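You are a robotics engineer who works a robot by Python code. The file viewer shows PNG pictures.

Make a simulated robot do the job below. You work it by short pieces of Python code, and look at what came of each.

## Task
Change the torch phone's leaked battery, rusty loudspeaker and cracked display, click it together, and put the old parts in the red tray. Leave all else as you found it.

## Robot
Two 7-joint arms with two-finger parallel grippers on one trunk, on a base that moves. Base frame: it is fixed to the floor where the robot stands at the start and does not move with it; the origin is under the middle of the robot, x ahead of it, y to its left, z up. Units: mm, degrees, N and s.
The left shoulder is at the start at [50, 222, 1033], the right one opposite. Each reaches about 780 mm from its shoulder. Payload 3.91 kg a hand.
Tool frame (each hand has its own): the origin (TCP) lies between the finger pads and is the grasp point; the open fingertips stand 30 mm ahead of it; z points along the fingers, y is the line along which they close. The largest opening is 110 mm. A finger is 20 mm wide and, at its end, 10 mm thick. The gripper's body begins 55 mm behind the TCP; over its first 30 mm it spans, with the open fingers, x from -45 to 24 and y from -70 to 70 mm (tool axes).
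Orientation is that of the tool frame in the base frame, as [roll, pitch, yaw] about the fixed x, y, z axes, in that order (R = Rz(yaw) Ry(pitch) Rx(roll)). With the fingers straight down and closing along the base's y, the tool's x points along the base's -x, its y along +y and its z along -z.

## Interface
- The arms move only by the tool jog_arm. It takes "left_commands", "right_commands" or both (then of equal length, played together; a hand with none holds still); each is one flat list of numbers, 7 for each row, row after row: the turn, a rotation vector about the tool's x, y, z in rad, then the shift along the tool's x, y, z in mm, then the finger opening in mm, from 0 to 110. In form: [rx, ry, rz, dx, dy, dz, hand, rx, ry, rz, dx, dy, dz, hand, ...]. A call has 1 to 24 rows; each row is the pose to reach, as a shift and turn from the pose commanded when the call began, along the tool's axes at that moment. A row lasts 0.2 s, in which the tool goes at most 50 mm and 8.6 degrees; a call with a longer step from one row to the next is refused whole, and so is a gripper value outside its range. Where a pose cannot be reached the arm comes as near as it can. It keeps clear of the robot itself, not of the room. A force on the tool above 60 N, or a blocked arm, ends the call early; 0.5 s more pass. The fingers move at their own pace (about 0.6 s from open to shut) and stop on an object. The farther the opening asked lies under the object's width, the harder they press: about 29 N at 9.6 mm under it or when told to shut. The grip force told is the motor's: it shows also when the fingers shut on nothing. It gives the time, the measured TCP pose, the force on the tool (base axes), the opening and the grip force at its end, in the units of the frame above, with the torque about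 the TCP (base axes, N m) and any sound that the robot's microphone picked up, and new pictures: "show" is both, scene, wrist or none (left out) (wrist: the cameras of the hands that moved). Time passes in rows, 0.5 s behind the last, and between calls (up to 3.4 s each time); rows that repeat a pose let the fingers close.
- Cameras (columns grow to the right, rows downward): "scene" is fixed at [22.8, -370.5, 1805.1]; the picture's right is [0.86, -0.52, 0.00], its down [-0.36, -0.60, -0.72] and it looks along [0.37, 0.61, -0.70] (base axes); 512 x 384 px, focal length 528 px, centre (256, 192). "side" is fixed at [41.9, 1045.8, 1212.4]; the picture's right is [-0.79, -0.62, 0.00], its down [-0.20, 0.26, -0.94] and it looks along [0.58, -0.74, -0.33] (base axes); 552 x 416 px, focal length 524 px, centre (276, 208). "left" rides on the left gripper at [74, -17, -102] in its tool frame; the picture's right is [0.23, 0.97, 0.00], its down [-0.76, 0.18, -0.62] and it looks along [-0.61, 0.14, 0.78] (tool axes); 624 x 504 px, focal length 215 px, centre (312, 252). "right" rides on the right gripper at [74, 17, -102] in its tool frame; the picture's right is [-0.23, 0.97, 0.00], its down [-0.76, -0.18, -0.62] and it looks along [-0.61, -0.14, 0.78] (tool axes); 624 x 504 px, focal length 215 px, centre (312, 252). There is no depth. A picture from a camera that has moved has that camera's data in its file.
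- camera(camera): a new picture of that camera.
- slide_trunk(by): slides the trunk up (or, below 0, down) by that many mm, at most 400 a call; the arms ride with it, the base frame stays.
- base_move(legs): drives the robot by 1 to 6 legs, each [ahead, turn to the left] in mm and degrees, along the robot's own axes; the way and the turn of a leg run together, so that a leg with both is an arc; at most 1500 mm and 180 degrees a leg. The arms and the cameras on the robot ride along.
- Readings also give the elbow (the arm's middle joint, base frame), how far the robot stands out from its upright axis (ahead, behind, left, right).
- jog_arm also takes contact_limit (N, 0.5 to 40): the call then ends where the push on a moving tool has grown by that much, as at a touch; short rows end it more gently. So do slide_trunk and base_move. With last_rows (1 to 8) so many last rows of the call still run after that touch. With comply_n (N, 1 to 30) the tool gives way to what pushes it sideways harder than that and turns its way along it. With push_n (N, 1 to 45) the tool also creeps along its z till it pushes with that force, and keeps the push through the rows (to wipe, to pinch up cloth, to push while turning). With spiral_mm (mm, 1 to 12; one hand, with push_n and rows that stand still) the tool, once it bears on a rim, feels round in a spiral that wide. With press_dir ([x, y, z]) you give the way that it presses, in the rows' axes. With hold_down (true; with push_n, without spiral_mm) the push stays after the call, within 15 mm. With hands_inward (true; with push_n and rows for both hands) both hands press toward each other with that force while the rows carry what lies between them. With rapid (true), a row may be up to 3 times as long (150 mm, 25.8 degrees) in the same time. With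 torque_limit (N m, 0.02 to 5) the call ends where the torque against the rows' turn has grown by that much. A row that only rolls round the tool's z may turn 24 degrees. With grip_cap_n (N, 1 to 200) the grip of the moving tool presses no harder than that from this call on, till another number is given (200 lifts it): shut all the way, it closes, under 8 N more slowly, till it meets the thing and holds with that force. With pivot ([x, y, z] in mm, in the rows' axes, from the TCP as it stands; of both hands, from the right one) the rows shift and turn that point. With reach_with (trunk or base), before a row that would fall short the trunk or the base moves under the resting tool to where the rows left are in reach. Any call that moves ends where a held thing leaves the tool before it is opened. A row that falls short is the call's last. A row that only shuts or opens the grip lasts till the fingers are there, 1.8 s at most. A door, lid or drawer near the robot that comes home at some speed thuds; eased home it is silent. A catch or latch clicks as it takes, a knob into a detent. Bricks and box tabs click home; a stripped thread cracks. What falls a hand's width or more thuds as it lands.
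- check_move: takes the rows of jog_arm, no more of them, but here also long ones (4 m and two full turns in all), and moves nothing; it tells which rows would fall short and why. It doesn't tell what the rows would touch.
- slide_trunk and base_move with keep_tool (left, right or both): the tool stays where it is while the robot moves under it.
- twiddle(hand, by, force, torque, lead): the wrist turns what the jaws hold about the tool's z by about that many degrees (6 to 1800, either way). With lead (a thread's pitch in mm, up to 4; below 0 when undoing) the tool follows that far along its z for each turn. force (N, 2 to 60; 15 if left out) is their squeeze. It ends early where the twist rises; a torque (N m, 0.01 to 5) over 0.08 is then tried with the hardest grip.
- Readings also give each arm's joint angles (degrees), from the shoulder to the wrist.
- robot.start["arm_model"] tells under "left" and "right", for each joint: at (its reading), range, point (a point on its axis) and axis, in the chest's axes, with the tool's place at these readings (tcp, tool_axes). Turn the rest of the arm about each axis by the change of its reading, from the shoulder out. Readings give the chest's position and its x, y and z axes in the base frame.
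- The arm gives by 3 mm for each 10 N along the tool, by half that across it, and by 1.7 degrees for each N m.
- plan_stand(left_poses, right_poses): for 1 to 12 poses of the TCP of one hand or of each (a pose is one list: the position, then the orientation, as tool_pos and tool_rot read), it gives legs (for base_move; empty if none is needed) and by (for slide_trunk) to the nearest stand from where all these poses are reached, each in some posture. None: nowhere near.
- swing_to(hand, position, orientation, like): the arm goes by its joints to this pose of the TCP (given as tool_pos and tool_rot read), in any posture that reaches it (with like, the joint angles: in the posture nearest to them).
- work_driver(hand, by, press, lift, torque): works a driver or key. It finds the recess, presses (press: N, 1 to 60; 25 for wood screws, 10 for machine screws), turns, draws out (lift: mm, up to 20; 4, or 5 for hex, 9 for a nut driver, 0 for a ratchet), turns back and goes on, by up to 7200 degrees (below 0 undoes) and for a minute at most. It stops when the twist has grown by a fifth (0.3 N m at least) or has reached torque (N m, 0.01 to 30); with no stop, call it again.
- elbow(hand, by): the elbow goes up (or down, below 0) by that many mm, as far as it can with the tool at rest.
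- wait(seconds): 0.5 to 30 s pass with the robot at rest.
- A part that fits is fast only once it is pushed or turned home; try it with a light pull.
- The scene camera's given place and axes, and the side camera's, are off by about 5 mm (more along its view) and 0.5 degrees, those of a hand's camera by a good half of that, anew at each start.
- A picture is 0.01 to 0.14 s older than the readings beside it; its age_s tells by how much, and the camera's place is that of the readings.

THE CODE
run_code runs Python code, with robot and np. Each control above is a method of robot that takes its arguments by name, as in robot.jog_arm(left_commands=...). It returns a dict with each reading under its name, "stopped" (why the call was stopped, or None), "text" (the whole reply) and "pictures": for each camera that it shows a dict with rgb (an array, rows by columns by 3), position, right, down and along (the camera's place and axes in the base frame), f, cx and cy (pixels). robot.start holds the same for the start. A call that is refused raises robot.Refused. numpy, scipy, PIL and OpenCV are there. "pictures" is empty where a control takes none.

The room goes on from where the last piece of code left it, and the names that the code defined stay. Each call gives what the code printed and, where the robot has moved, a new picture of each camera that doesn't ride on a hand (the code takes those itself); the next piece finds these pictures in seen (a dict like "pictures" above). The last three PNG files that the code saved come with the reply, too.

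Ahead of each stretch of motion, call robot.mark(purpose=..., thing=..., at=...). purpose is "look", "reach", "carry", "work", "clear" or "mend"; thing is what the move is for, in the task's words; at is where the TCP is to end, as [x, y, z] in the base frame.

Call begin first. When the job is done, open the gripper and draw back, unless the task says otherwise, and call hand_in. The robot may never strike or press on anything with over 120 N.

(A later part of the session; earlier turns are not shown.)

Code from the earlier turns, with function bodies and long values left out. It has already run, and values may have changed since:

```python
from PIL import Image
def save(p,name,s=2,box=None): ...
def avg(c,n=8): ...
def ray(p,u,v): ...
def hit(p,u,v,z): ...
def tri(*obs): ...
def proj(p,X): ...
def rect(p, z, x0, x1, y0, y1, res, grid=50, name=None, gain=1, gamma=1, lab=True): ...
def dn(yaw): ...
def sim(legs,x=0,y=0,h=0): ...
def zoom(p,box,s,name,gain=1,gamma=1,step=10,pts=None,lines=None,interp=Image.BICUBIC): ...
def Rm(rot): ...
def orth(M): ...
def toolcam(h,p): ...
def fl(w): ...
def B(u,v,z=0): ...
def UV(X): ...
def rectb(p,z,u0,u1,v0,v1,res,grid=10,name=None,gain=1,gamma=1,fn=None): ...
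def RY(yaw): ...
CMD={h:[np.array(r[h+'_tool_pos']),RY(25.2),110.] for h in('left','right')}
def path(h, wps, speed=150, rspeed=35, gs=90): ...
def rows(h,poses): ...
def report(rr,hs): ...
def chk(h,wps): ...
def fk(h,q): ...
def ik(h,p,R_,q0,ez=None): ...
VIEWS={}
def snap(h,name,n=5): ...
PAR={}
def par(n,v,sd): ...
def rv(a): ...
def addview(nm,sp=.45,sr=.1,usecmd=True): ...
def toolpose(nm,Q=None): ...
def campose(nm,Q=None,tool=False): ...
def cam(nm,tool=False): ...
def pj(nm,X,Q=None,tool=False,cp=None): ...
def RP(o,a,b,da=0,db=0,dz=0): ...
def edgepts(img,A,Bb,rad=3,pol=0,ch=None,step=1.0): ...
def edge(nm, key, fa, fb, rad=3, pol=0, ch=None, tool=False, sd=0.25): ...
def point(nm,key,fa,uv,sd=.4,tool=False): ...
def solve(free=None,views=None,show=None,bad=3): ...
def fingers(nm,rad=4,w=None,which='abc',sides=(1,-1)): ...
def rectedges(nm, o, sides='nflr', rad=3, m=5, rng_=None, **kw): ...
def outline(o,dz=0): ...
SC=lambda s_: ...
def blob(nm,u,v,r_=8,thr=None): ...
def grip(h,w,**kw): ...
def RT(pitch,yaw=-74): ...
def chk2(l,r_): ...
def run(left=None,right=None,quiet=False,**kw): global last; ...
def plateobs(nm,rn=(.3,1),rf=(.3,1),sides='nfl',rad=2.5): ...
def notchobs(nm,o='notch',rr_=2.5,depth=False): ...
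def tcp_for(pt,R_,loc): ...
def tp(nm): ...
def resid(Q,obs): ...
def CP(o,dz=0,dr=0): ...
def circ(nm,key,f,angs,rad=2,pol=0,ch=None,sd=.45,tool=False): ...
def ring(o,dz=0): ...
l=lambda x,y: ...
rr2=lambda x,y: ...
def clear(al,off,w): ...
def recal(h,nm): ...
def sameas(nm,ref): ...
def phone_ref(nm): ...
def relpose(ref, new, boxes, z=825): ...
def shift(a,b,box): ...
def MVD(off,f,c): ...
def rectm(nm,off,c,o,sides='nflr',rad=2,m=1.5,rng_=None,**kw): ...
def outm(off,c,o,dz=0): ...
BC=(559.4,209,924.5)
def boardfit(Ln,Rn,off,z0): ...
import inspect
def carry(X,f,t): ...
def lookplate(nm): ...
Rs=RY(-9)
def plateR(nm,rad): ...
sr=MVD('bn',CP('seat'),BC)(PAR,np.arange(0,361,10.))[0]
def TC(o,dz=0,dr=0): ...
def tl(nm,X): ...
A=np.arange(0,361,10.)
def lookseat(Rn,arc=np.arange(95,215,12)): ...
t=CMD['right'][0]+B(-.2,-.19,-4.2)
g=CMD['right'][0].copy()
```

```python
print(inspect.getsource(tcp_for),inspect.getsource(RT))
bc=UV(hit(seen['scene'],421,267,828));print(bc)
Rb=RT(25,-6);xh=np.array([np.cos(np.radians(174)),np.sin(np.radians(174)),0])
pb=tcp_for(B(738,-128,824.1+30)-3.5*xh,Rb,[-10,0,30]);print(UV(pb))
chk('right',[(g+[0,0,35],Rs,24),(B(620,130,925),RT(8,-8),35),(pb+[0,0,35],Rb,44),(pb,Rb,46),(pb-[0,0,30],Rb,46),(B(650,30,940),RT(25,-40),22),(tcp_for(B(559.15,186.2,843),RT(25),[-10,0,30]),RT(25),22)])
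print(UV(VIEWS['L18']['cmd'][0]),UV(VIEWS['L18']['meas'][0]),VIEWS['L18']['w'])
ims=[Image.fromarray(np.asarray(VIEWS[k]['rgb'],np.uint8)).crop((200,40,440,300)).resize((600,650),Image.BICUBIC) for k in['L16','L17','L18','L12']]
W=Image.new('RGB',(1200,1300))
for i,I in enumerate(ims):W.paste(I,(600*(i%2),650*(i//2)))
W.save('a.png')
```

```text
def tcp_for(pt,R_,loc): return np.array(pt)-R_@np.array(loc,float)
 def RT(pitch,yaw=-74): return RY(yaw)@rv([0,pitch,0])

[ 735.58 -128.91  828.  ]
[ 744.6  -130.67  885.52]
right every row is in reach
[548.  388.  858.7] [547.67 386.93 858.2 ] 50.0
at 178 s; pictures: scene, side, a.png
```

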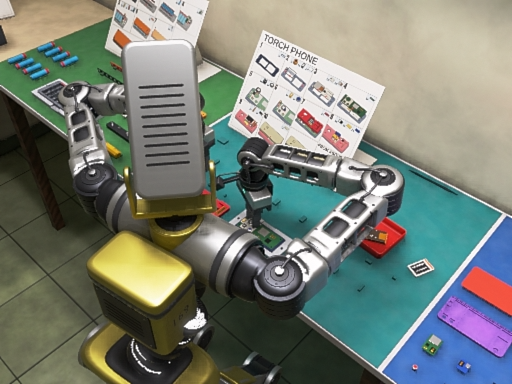

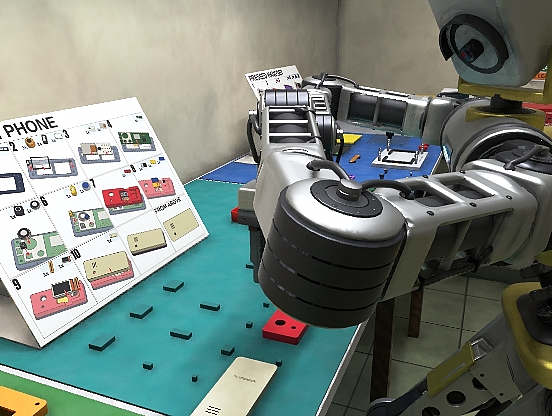

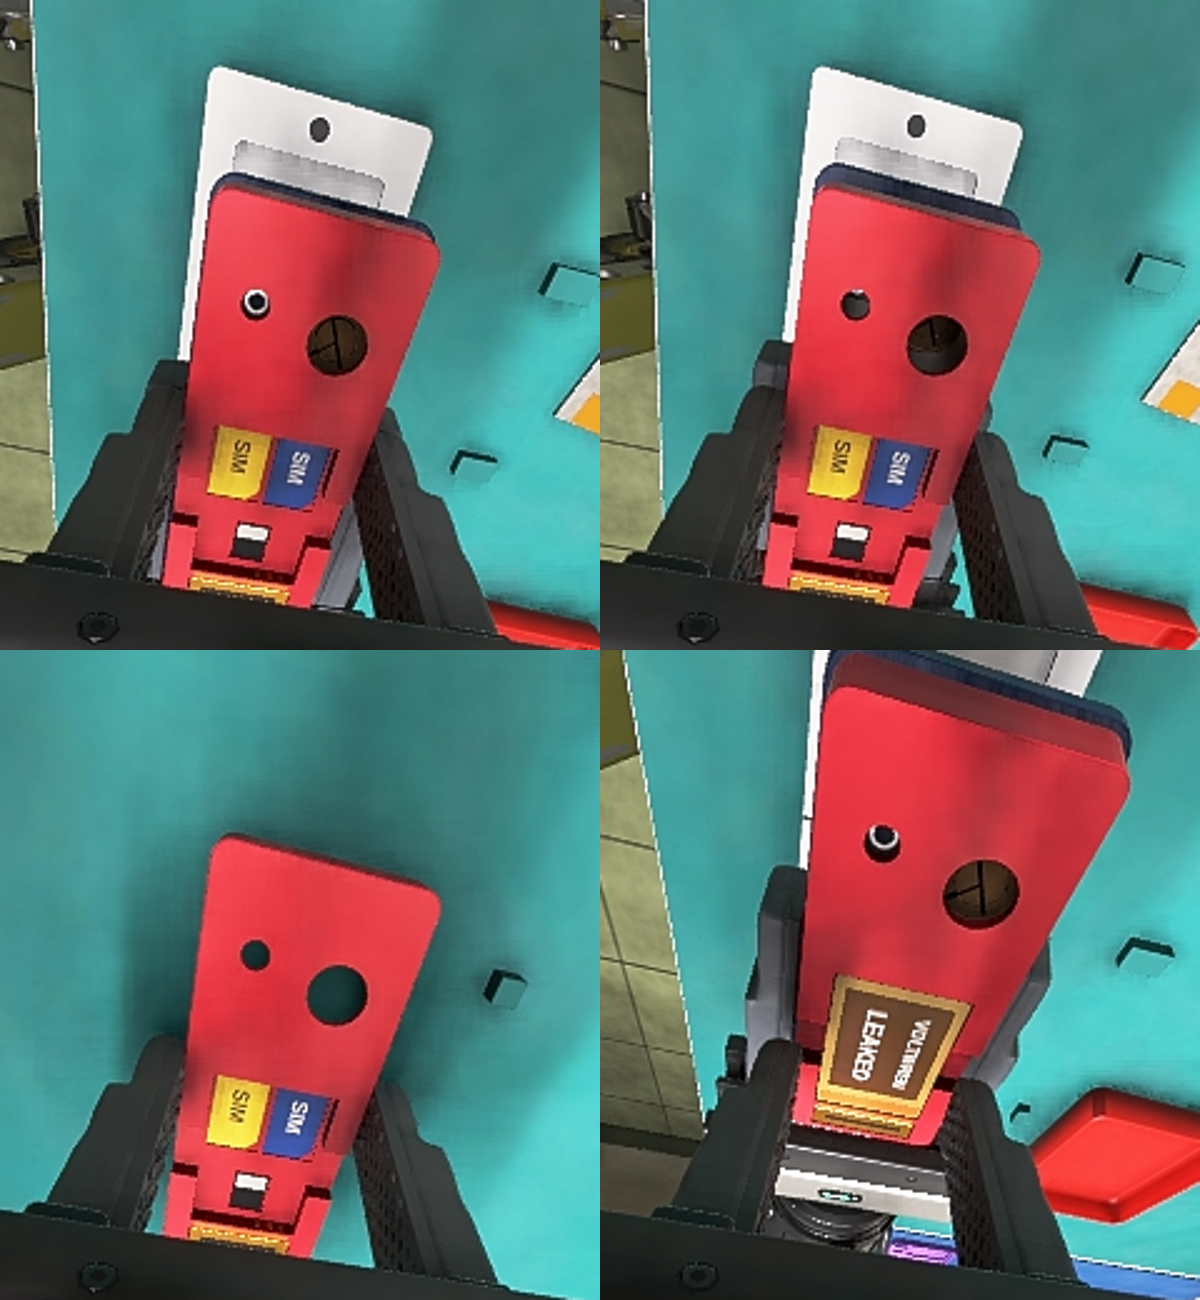

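```python
robot.mark(purpose='reach',thing='inner frame (left hand) and new battery (right hand)',at=B(548,388,858.7).tolist())
pr=path('right',[(g+[0,0,12],Rs,24),(B(574,236,905),Rs,25),(B(620,140,925),RT(6,-8),33),(B(715,-80,925),RT(21,-6),43),(pb,Rb,46)],speed=150)
pl=[(CMD['left'][0],CMD['left'][1],61)]*5+path('left',[(B(548,392,900),None,62),(B(548,388,880),None,62)],speed=45)
print(len(pr),len(pl))
run(left=pl,right=pr)
snap('right','R40');addview('R40');snap('left','L52');addview('L52')
zoom(cam('R40'),(230,90,400,280),6,'a.png');zoom(cam('L52'),(220,60,420,300),4.5,'b.png')
```

```text
18 13
left uvz [548.   386.63 878.7 ] err [-0.   -1.37 -1.3 ] rerr [0.1  0.1  0.03] F [ 0.73 -0.73  0.1 ] T [-0.01 -0.03 -0.02] w 61.7 g 0.1 J [91.5, 49.7, -85.5, 133.4, 94.6, -93.5, -15.4] elb [253.1, 757.1, 1050.6]
right uvz [ 746.82 -129.57  885.3 ] err [ 2.22  1.1  -0.22] rerr [0.12 0.06 0.16] F [ 0.43 -0.33  0.2 ] T [-0.   -0.01  0.01] w 46.1 g 0.0 J [89.3, 62.5, -86.3, 75.8, -72.6, 110.4, -131.9] elb [597.7, -92.7, 1045.2]
  t 181.6 stopped: None ["left joints allow a turn about the tool's z of: [150.0, -190.0]", "right joints allow a turn about the tool's z of: [310.0, -40.0]"]
at 182 s; pictures: scene, side, a.png, b.png
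```

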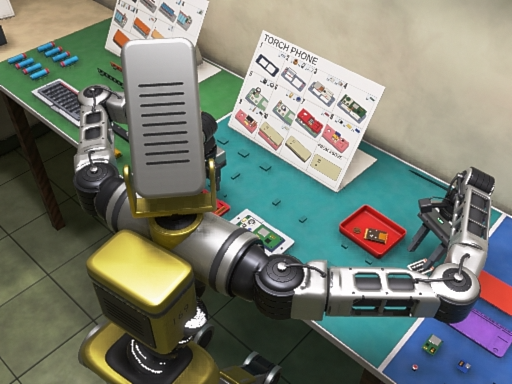

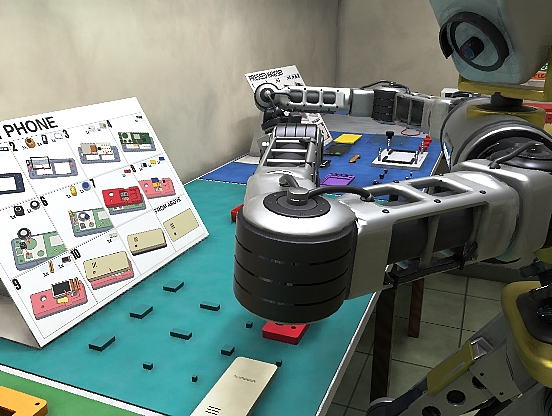

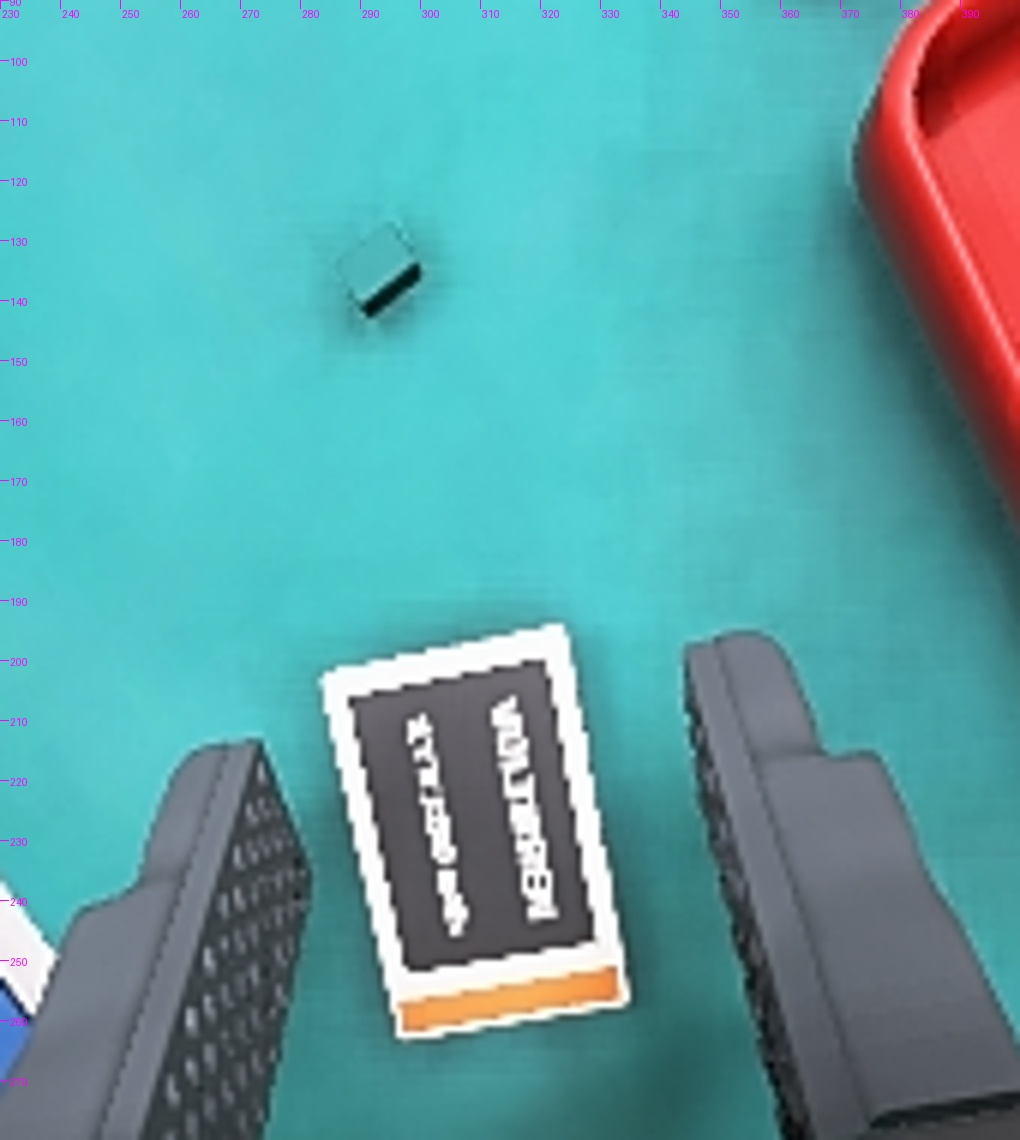

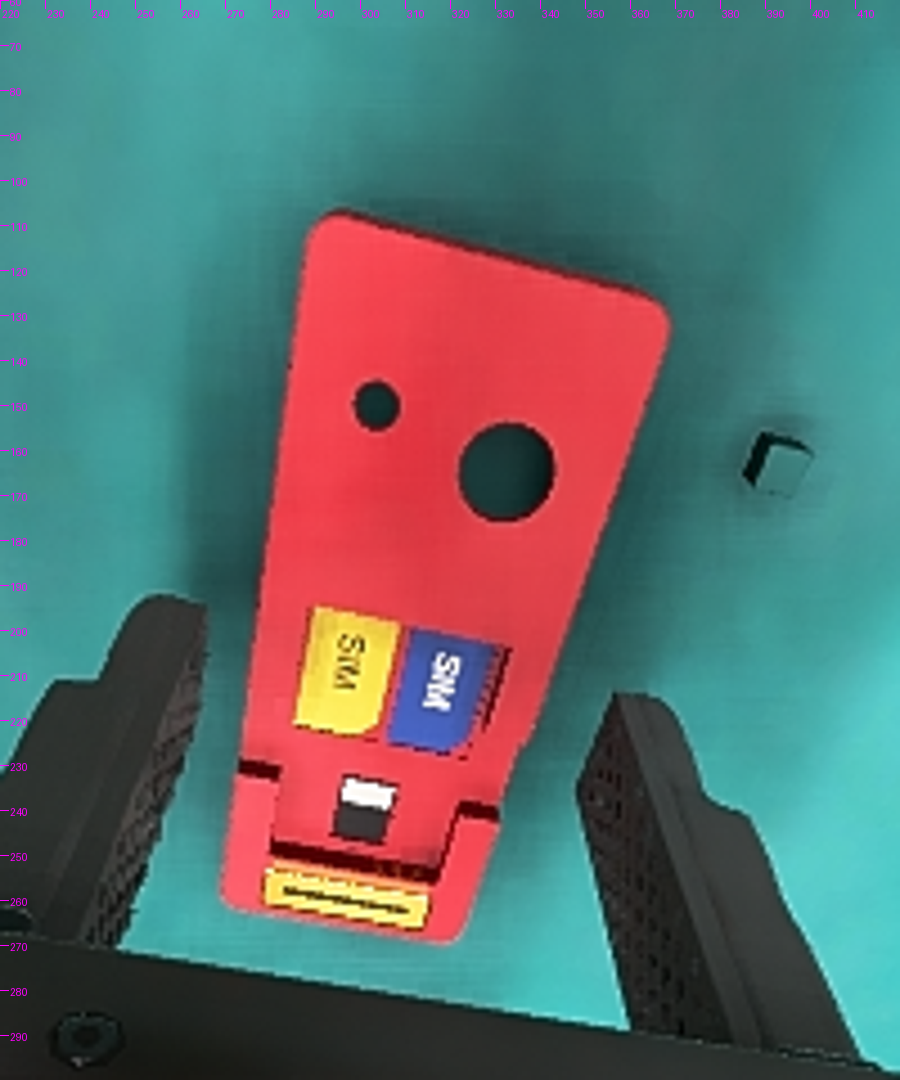

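```python
for k in['L12','L14','L15','L16','L17']:
    if 'v_'+k in PAR: tp(k)
c16=cam('L16')
h1=UV(hit(c16,302.2,161.5,933.8));h2=UV(hit(c16,334.7,178.2,933.8));print(h1,h2)
par('mh1',[h1[0],h1[1],933.8,3.6],[1,1,.01,.5]);par('mh2',[h2[0],h2[1],933.8,7.6],[1,1,.01,.5])
RG=[1,-1,0]
for it in range(3):
    circ('L16','mh1',CP('mh1'),np.arange(0,360,30),1.5,ch=RG);circ('L16','mh2',CP('mh2'),np.arange(0,360,20),1.5,ch=RG)
    solve(free=['mh1','mh2'],views=['L16'],show=None if it==2 else [])
MC=(559.09,208.58,933.8)
par('mo',[-11,176.7,-98.1,0,0,0],[3,3,.7,.1,.1,1.5])
for it in range(3):
    rr_=3 if it==0 else 1.5
    rectm('L52','mo',MC,'mid','nfr',rr_,m=6,ch=RG,rng_={'n':(-.1,1),'f':(-.1,1)});rectm('L52','mo',MC,'mid','l',1.2,m=6,ch=[1,0,0])
    circ('L52','mh1',MVD('mo',CP('mh1'),MC),np.arange(0,360,30),rr_,ch=RG);circ('L52','mh2',MVD('mo',CP('mh2'),MC),np.arange(0,360,20),rr_,ch=RG)
    solve(free=['mo'],views=['L52'],show=None if it==2 else [])
tp('L52')
zoom(cam('L52'),(220,60,420,300),4.5,'b.png',lines=[outm('mo',MC,'mid')]+[MVD('mo',CP(h),MC)(PAR,A)[0] for h in['mh1','mh2']])
zoom(cam('L16'),(220,60,420,300),4.5,'c.png',lines=[outline('mid'),ring('mh1'),ring('mh2'),outline('frm')])
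cs=np.array([UV(hit(cam('R40'),*q,828.3)) for q in[(283.5,202.5),(324,193.5),(335,257.5),(296,263.5)]]);print(cs,cs.mean(0))
e=(cs[0]+cs[1]-cs[2]-cs[3]);yw=np.degrees(np.arctan2(e[1],e[0]))-90
par('nb',[*cs.mean(0)[:2],828.3,yw,16.78,26.04],[2,2,.7,2,.15,.15])
for it in range(2):
    rectedges('R40','nb',rad=2,m=2,ch=[1,0,0]);solve(free=['nb'],views=['R40'],show=None if it else [])
zoom(cam('R40'),(260,170,370,280),9,'a.png',lines=[outline('nb')]);tp('R40')
```

```text
L12 true [558.28 197.62 969.23] true-cmd [-0.52  0.21  0.31] rot [ 0.08 -0.05 -0.09]
L15 true [559.06 211.34 974.23] true-cmd [ 0.06  0.34 -0.77] rot [-0.12 -0.07  0.04]
L16 true [559.7  210.89 957.33] true-cmd [ 0.65 -0.11 -0.17] rot [-0.08  0.02  0.02]
L17 true [559.7  210.88 972.99] true-cmd [ 0.65 -0.12 -0.51] rot [-0.1  -0.03  0.02]
[547.09 248.11 933.8 ] [567.97 243.01 933.8 ]
rms 0.2 n 2 []
rms 0.2 n 2 []
rms 0.2 n 2 []
  mh1 [547.24 247.84 933.8    3.28] +- [0.1  0.1  0.01 0.07]
  mh2 [568.14 242.79 933.8    7.27] +- [0.09 0.09 0.01 0.06]
rms 1.67 n 6 [(('L52', 'mmidf-0.1'), [-0.2, -0.8]), (('L52', 'mmidl-1'), [-0.7, -1.0])]
rms 1.48 n 6 [(('L52', 'mmidn-0.1'), [-0.3, -0.8]), (('L52', 'mmidf-0.1'), [-0.2, -0.8]), (('L52', 'mmidl-1'), [-0.7, -1.0])]
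rms 1.48 n 6 [(('L52', 'mmidn-0.1'), [-0.3, -0.8]), (('L52', 'mmidf-0.1'), [-0.2, -0.8]), (('L52', 'mmidl-1'), [-0.7, -1.0])]
  mo [-11.39 177.52 -99.49  -0.1   -0.02   0.47] +- [0.13 0.1  0.28 0.09 0.1  0.21]
L52 true [548.   387.27 879.44] true-cmd [-0.   -0.73 -0.56] rot [0.05 0.05 0.01]
[[ 711.96 -141.06  828.3 ]
 [ 724.43 -109.81  828.3 ]
 [ 773.53 -130.6   828.3 ]
 [ 760.1  -161.99  828.3 ]] [ 742.5  -135.86  828.3 ]
rms 0.42 n 4 []
rms 0.42 n 4 []
  nb [ 742.51 -135.61  829.24   67.21   16.87   26.27] +- [0.11 0.14 0.58 0.3  0.09 0.1 ]
R40 true [ 746.01 -130.05  885.41] true-cmd [ 1.41  0.62 -0.1 ] rot [0.06 0.05 0.09]
at 182 s; pictures: b.png, c.png, a.png
```

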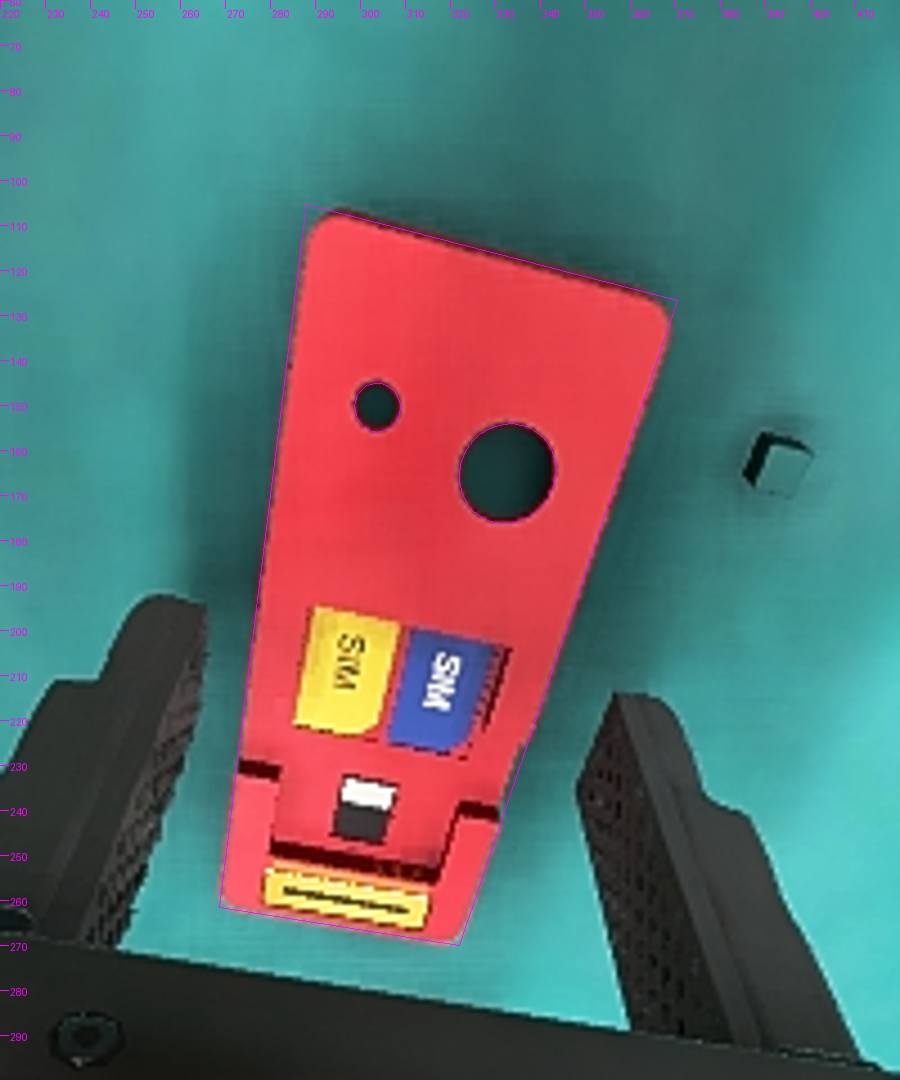

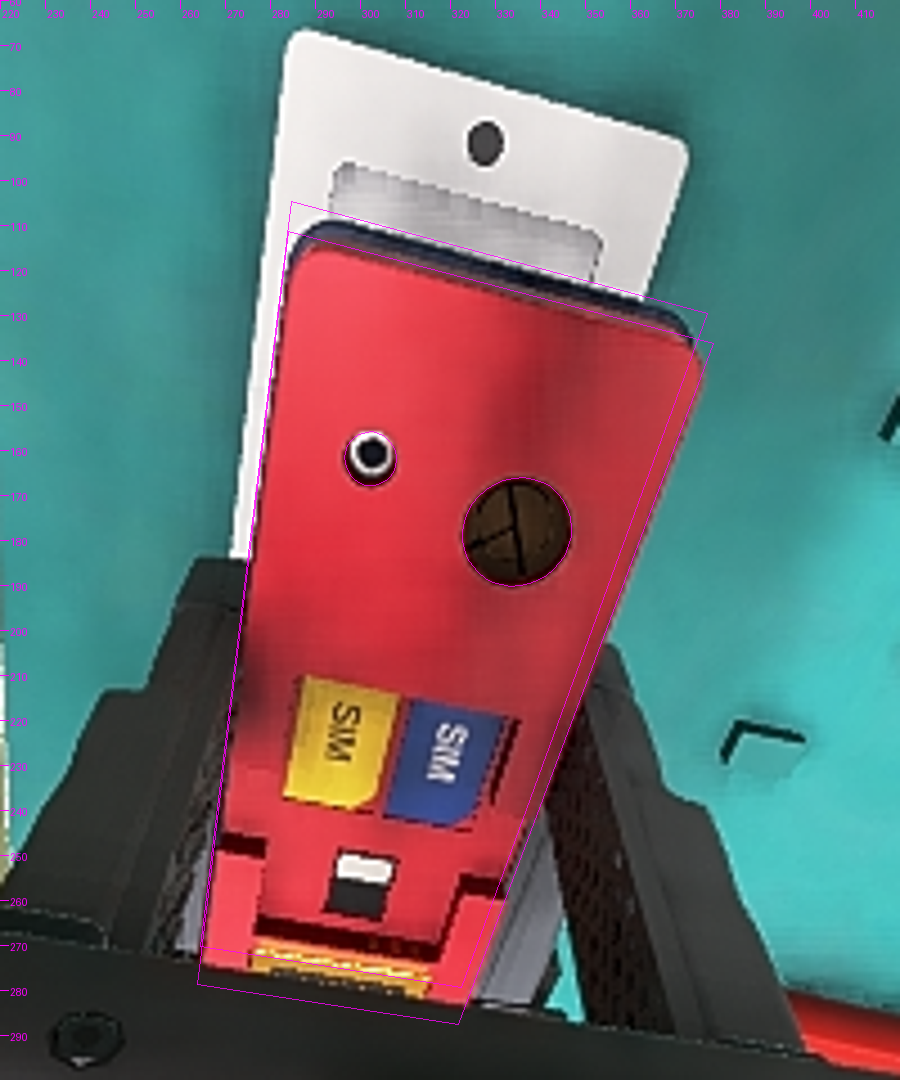

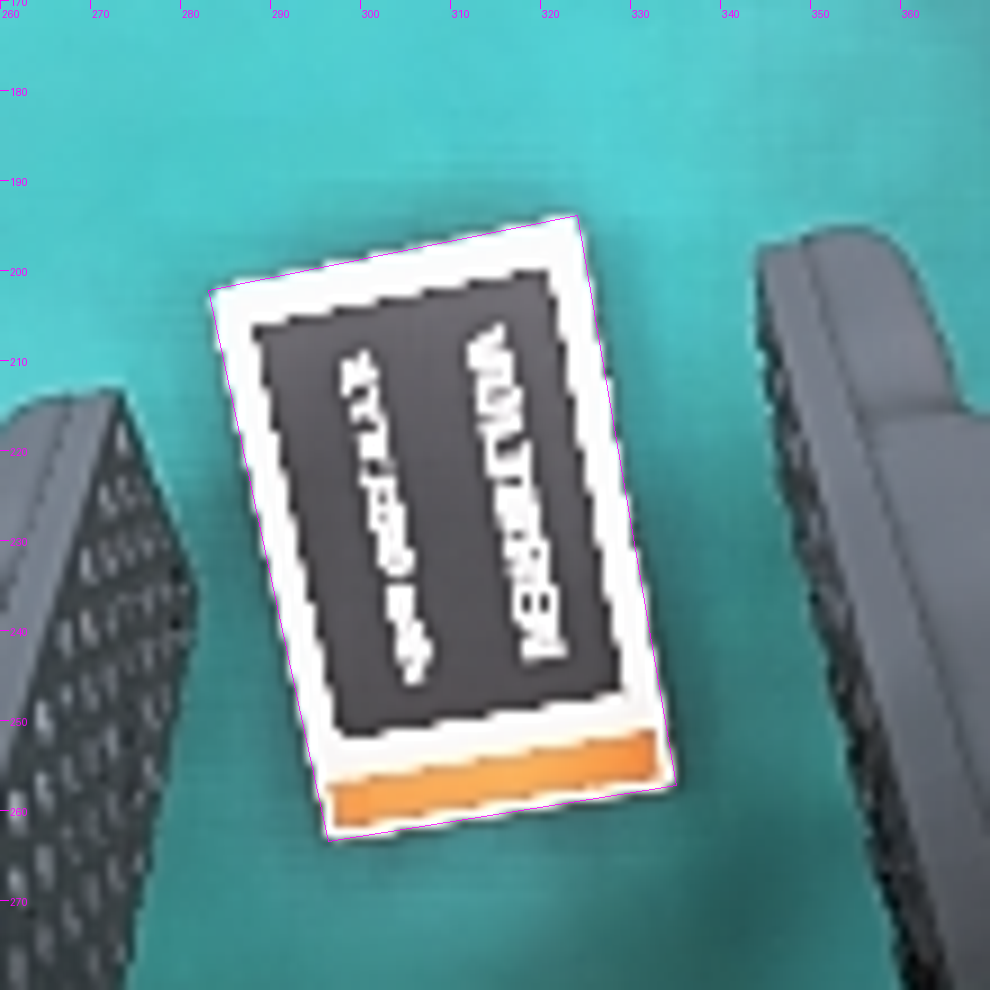

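```python
recal('left','L52');recal('right','R40')
mo=PAR['mo'];mc=np.array(MC)+mo[:3];print(mc)
tL=B(mc[0],mc[1]+1.5,mc[2]+23.2);yL=-74+0.11+mo[5]
ybat=PAR['nb'][3]+16+90-180;print(ybat,yL)
Rb=RT(25,ybat);xh=np.array([np.cos(np.radians(ybat+180)),np.sin(np.radians(ybat+180)),0])
tR=tcp_for(B(*PAR['nb'][:2],824.5)-3.5*xh,Rb,[-10,0,30])
robot.mark(purpose='reach',thing='inner frame (left hand) and new battery (right hand)',at=tL.tolist())
run(left=path('left',[(tL+[0,0,12],yL,60),(tL,yL,59)],speed=16),right=path('right',[(tR+[0,0,14],Rb,43),(tR,Rb,41)],speed=22),contact_limit=4)
snap('right','R41');addview('R41');snap('left','L53');addview('L53')
zoom(cam('R41'),(250,170,380,300),8,'a.png',lines=[outline('nb')]);zoom(cam('L53'),(220,60,420,300),4.5,'b.png',lines=[outm('mo',MC,'mid')])
```

```text
[547.7  386.1  834.31]
-6.787193197627289 -73.41723891080252
left uvz [547.31 387.14 856.8 ] err [-0.39 -0.46 -0.71] rerr [-0.    0.   -0.08] F [ 0.56  0.15 -0.1 ] T [0.02 0.04 0.  ] w 59.3 g 0.0 J [88.7, 50.0, -87.5, 133.7, 90.4, -91.7, -15.1] elb [252.9, 759.2, 1038.8]
right uvz [ 748.59 -137.88  855.5 ] err [-0.47  0.49 -0.42] rerr [-0.    0.    0.09] F [-0.25  0.59  0.3 ] T [0.01 0.02 0.01] w 41.0 g 0.1 J [85.9, 62.8, -87.0, 74.3, -73.9, 106.9, -134.1] elb [595.7, -90.5, 1033.8]
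  t 183.7 stopped: None ["left joints allow a turn about the tool's z of: [150.0, -180.0]", "right joints allow a turn about the tool's z of: [310.0, -30.0]"]
at 184 s; pictures: scene, side, a.png, b.png
```

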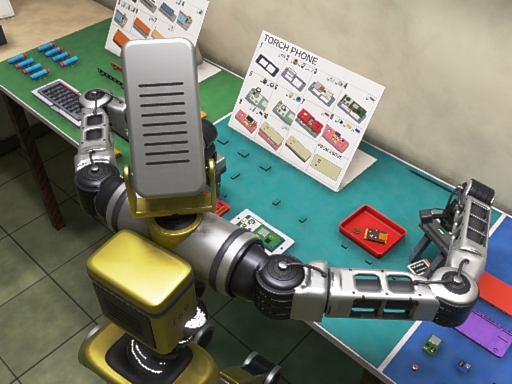

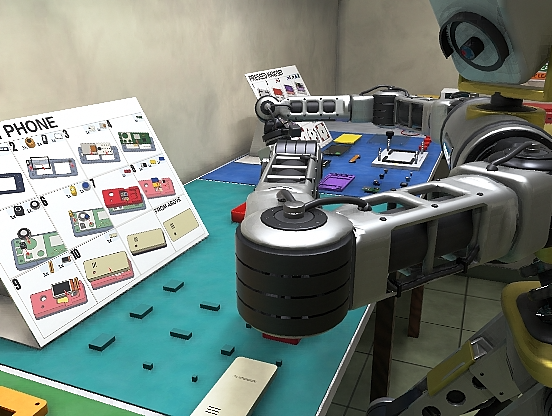

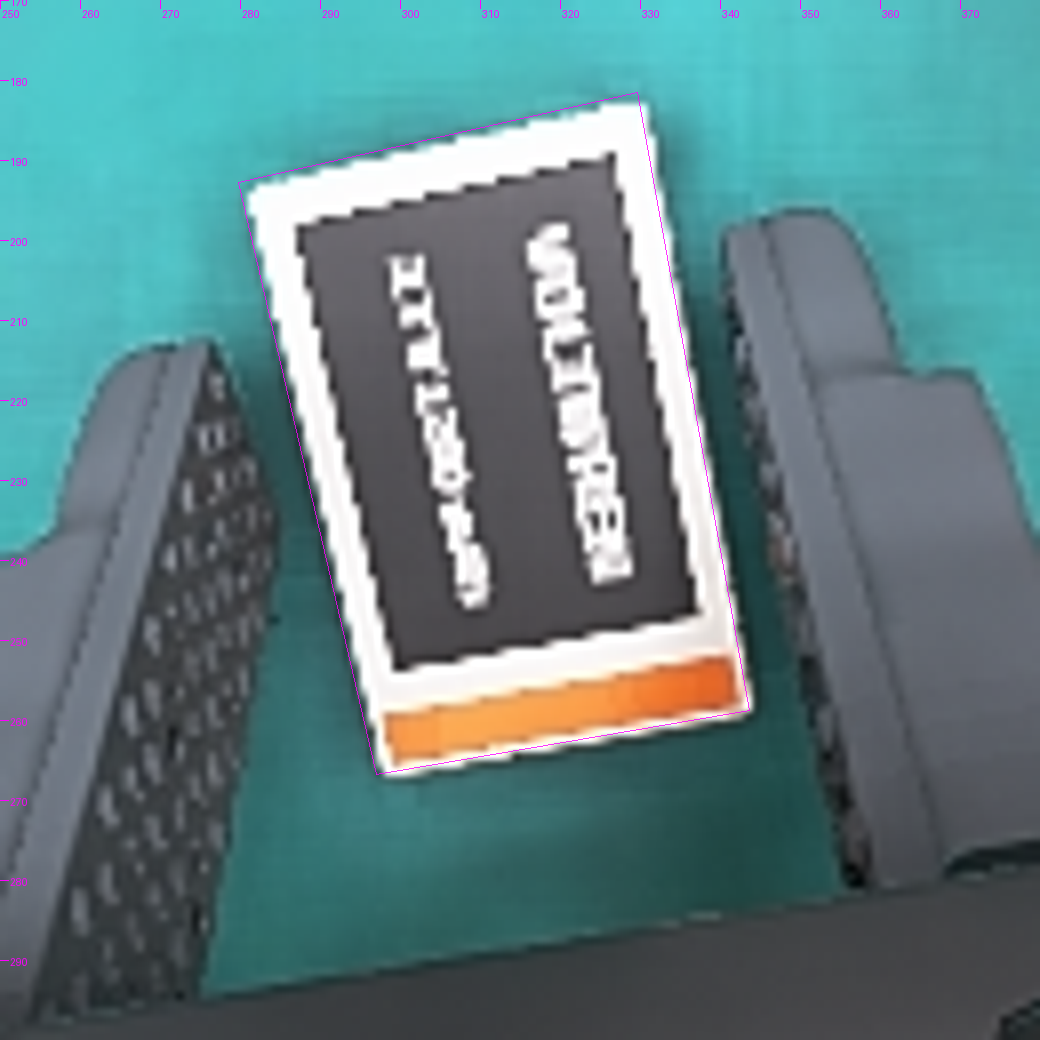

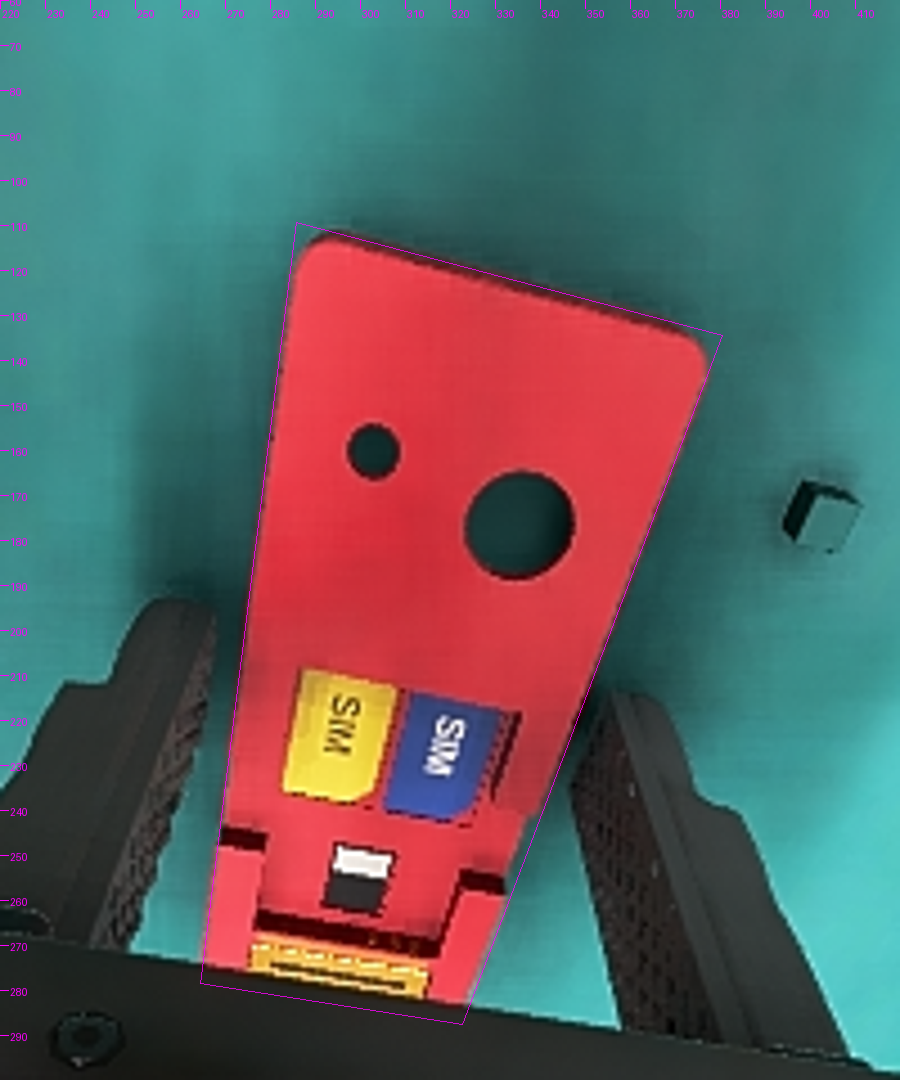

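```python
for it in range(2):
    rectedges('R41','nb',rad=2,m=2,ch=[1,0,0]);solve(free=['nb','v_R41','v_R40'],views=['R40','R41'],show=['nb'] if it else [])
a,R_=tp('R41');cn=a+R_@np.array([-10,0,30.]);dd=cn-B(*PAR['nb'][:3]);print('corner rel top centre: along',dd@xh,'across',dd@np.cross([0,0,1],xh),'z',dd[2])
```

```text
rms 0.31 n 8 []
rms 0.3 n 8 []
  nb [ 742.83 -135.5   829.13   67.22   16.84   26.26] +- [0.33 0.34 0.55 0.21 0.08 0.1 ]
R41 true [ 748.54 -138.29  855.7 ] true-cmd [-0.53  0.08 -0.21] rot [-0.02  0.05  0.07]
corner rel top centre: along -2.7087668440751926 across 0.38909652956659313 z -4.841350090526703
at 184 s; pictures: none, as the robot has not moved
```

```python
L=CMD['left'];Rr=CMD['right']
run(left=[(L[0],L[1],52),(L[0],L[1],45),(L[0],L[1],39),(L[0],L[1],39)],right=[(Rr[0],Rr[1],36),(Rr[0],Rr[1],29),(Rr[0],Rr[1],22),(Rr[0],Rr[1],22)])
snap('right','R42');sameas('R42','R41');snap('left','L54');addview('L54')
zoom(cam('R42'),(250,170,380,300),8,'a.png',lines=[outline('nb')]);zoom(cam('L54'),(220,60,420,300),4.5,'b.png')
```

```text
left uvz [547.34 387.23 856.8 ] err [-0.36 -0.36 -0.71] rerr [-0.    0.   -0.08] F [-0.21  0.37  1.  ] T [ 0.03 -0.01  0.02] w 50.0 g 27.9 J [88.7, 50.1, -87.5, 133.7, 90.4, -91.7, -15.1] elb [252.9, 759.2, 1038.8]
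right uvz [ 748.59 -137.88  855.2 ] err [-0.47  0.49 -0.72] rerr [-0.    0.    0.09] F [0.21 0.36 0.4 ] T [0.02 0.02 0.  ] w 32.7 g 27.6 J [85.9, 62.7, -87.0, 74.2, -74.0, 106.8, -134.2] elb [595.7, -90.5, 1033.8]
  t 185.1 stopped: None ["left joints allow a turn about the tool's z of: [150.0, -180.0]", "right joints allow a turn about the tool's z of: [310.0, -30.0]"]
at 185 s; pictures: scene, side, a.png, b.png
```

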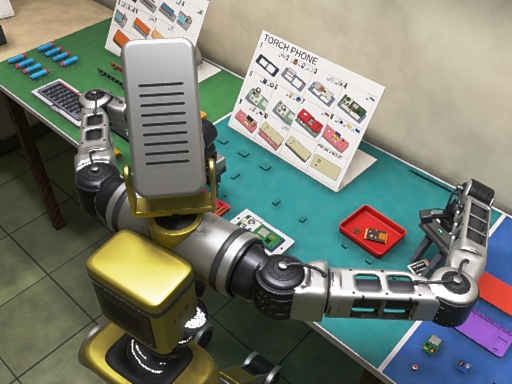

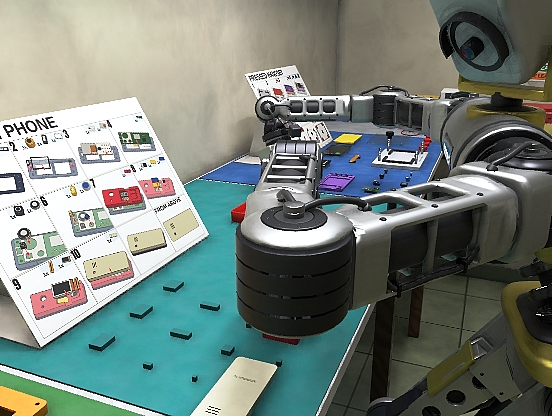

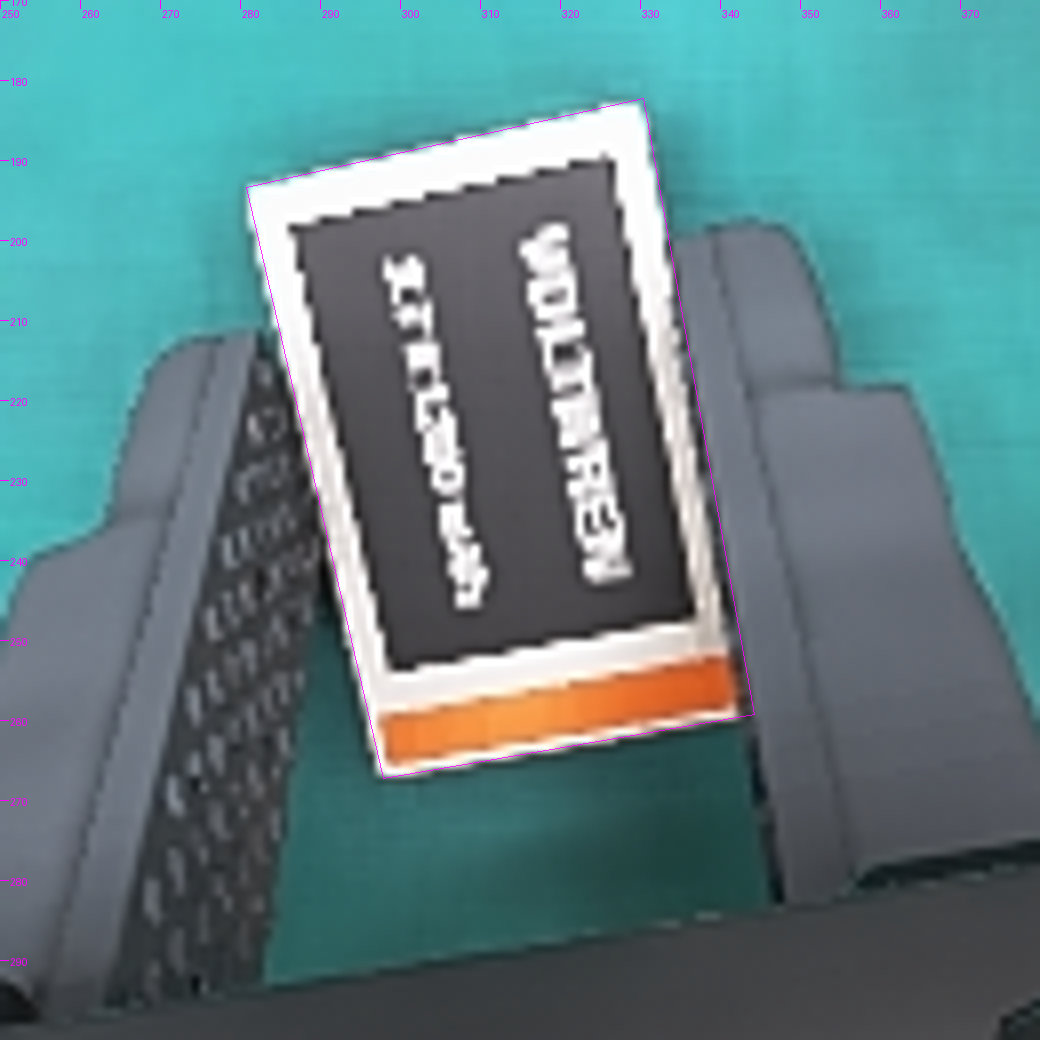

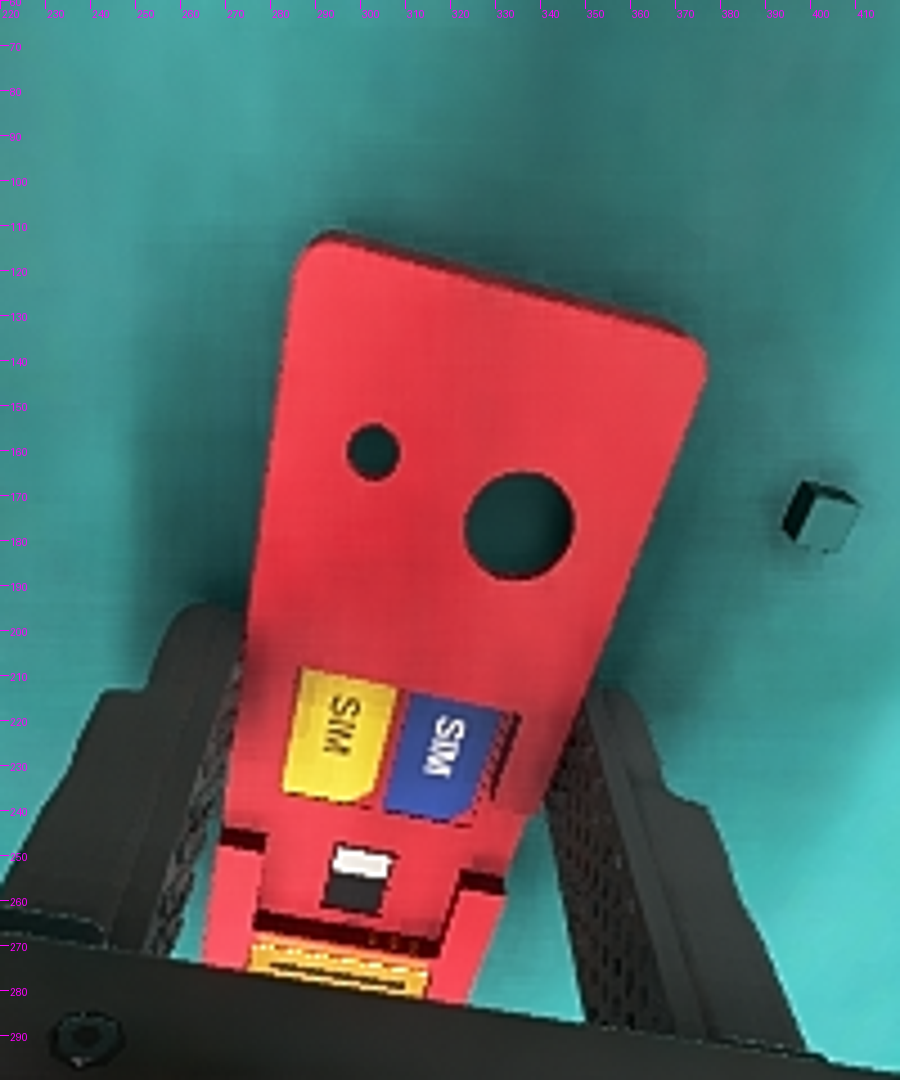

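```python
tL=B(559.25,210.1,884);wR=B(559,45,908)
chk('right',[(CMD['right'][0]+[0,0,45],Rb,22),(B(640,-50,915),RT(25,-48),22),(wR,RT(25),22)])
robot.mark(purpose='carry',thing='inner frame (right hand brings the new battery)',at=B(559.25,210.1,870.3).tolist())
pl=path('left',[(CMD['left'][0]+[0,0,25],None,None),(B(551,345,903),None,None),(B(558,235,903),-73.95,None),(B(559.25,210.1,896),None,None),(tL,None,None)],speed=80)
pr=path('right',[(CMD['right'][0]+[0,0,20],None,None),(B(735,-130,900),RT(25,-12),None),(B(635,-55,915),RT(25,-50),None),(wR,RT(25),None)],speed=110,rspeed=30)
print(len(pl),len(pr))
run(left=pl,right=pr)
snap('right','R43');addview('R43',.8,.15);a,R_=lookplate('L55')
zoom(cam('R43'),(200,0,420,280),4.5,'a.png',lines=[outline('plate')]);zoom(cam('L55'),(220,60,420,300),4.5,'b.png',lines=[outline('plate')])
```

```text
right right hand would fall short: row 3 (row 3: joint 4 at its end (1 is at the shoulder); short by 10.0 mm and 2.0 degrees; the last pose is in reach with the trunk moved by -50.0 mm; with reach_with the robot looks for a place from which the rows are in reach)
16 17
left uvz [558.68 210.56 885.  ] err [-0.57  0.46  1.  ] rerr [ 0.   -0.2   0.05] F [-0.11 -0.38 -0.7 ] T [ 0.02 -0.04  0.01] w 50.0 g 28.2 J [94.3, 11.1, -86.9, 115.8, 95.4, -91.7, 5.7] elb [406.5, 636.3, 1065.6]
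right uvz [564.97  35.13 909.6 ] err [ 5.97 -9.87  1.6 ] rerr [-0.   0.   2.5] F [-0.39 -0.62  0.  ] T [0. 0. 0.] w 32.7 g 27.9 J [91.7, 83.6, -80.4, 143.7, -70.9, 73.4, -23.5] elb [517.8, -170.8, 1048.2]
  t 188.8 stopped: None ['right hand out of reach, approached as far as the arm can: row 16 (row 16: joint 4 at its end (1 is at the shoulder); short by 6.0 mm and 1.0 degrees)', "left joints allow a turn about the tool's z of: [170.0, -170.0]", "right joints allow a turn about the tool's z of: [190.0, -150.0]"]
rms 0.13 n 4 []
rms 0.13 n 4 []
rms 0.13 n 4 []
L55 true [559.11 209.81 884.61] true-cmd [-0.14 -0.29  0.61] rot [ 0.02 -0.11  0.01]
at 189 s; pictures: scene, side, a.png, b.png
```

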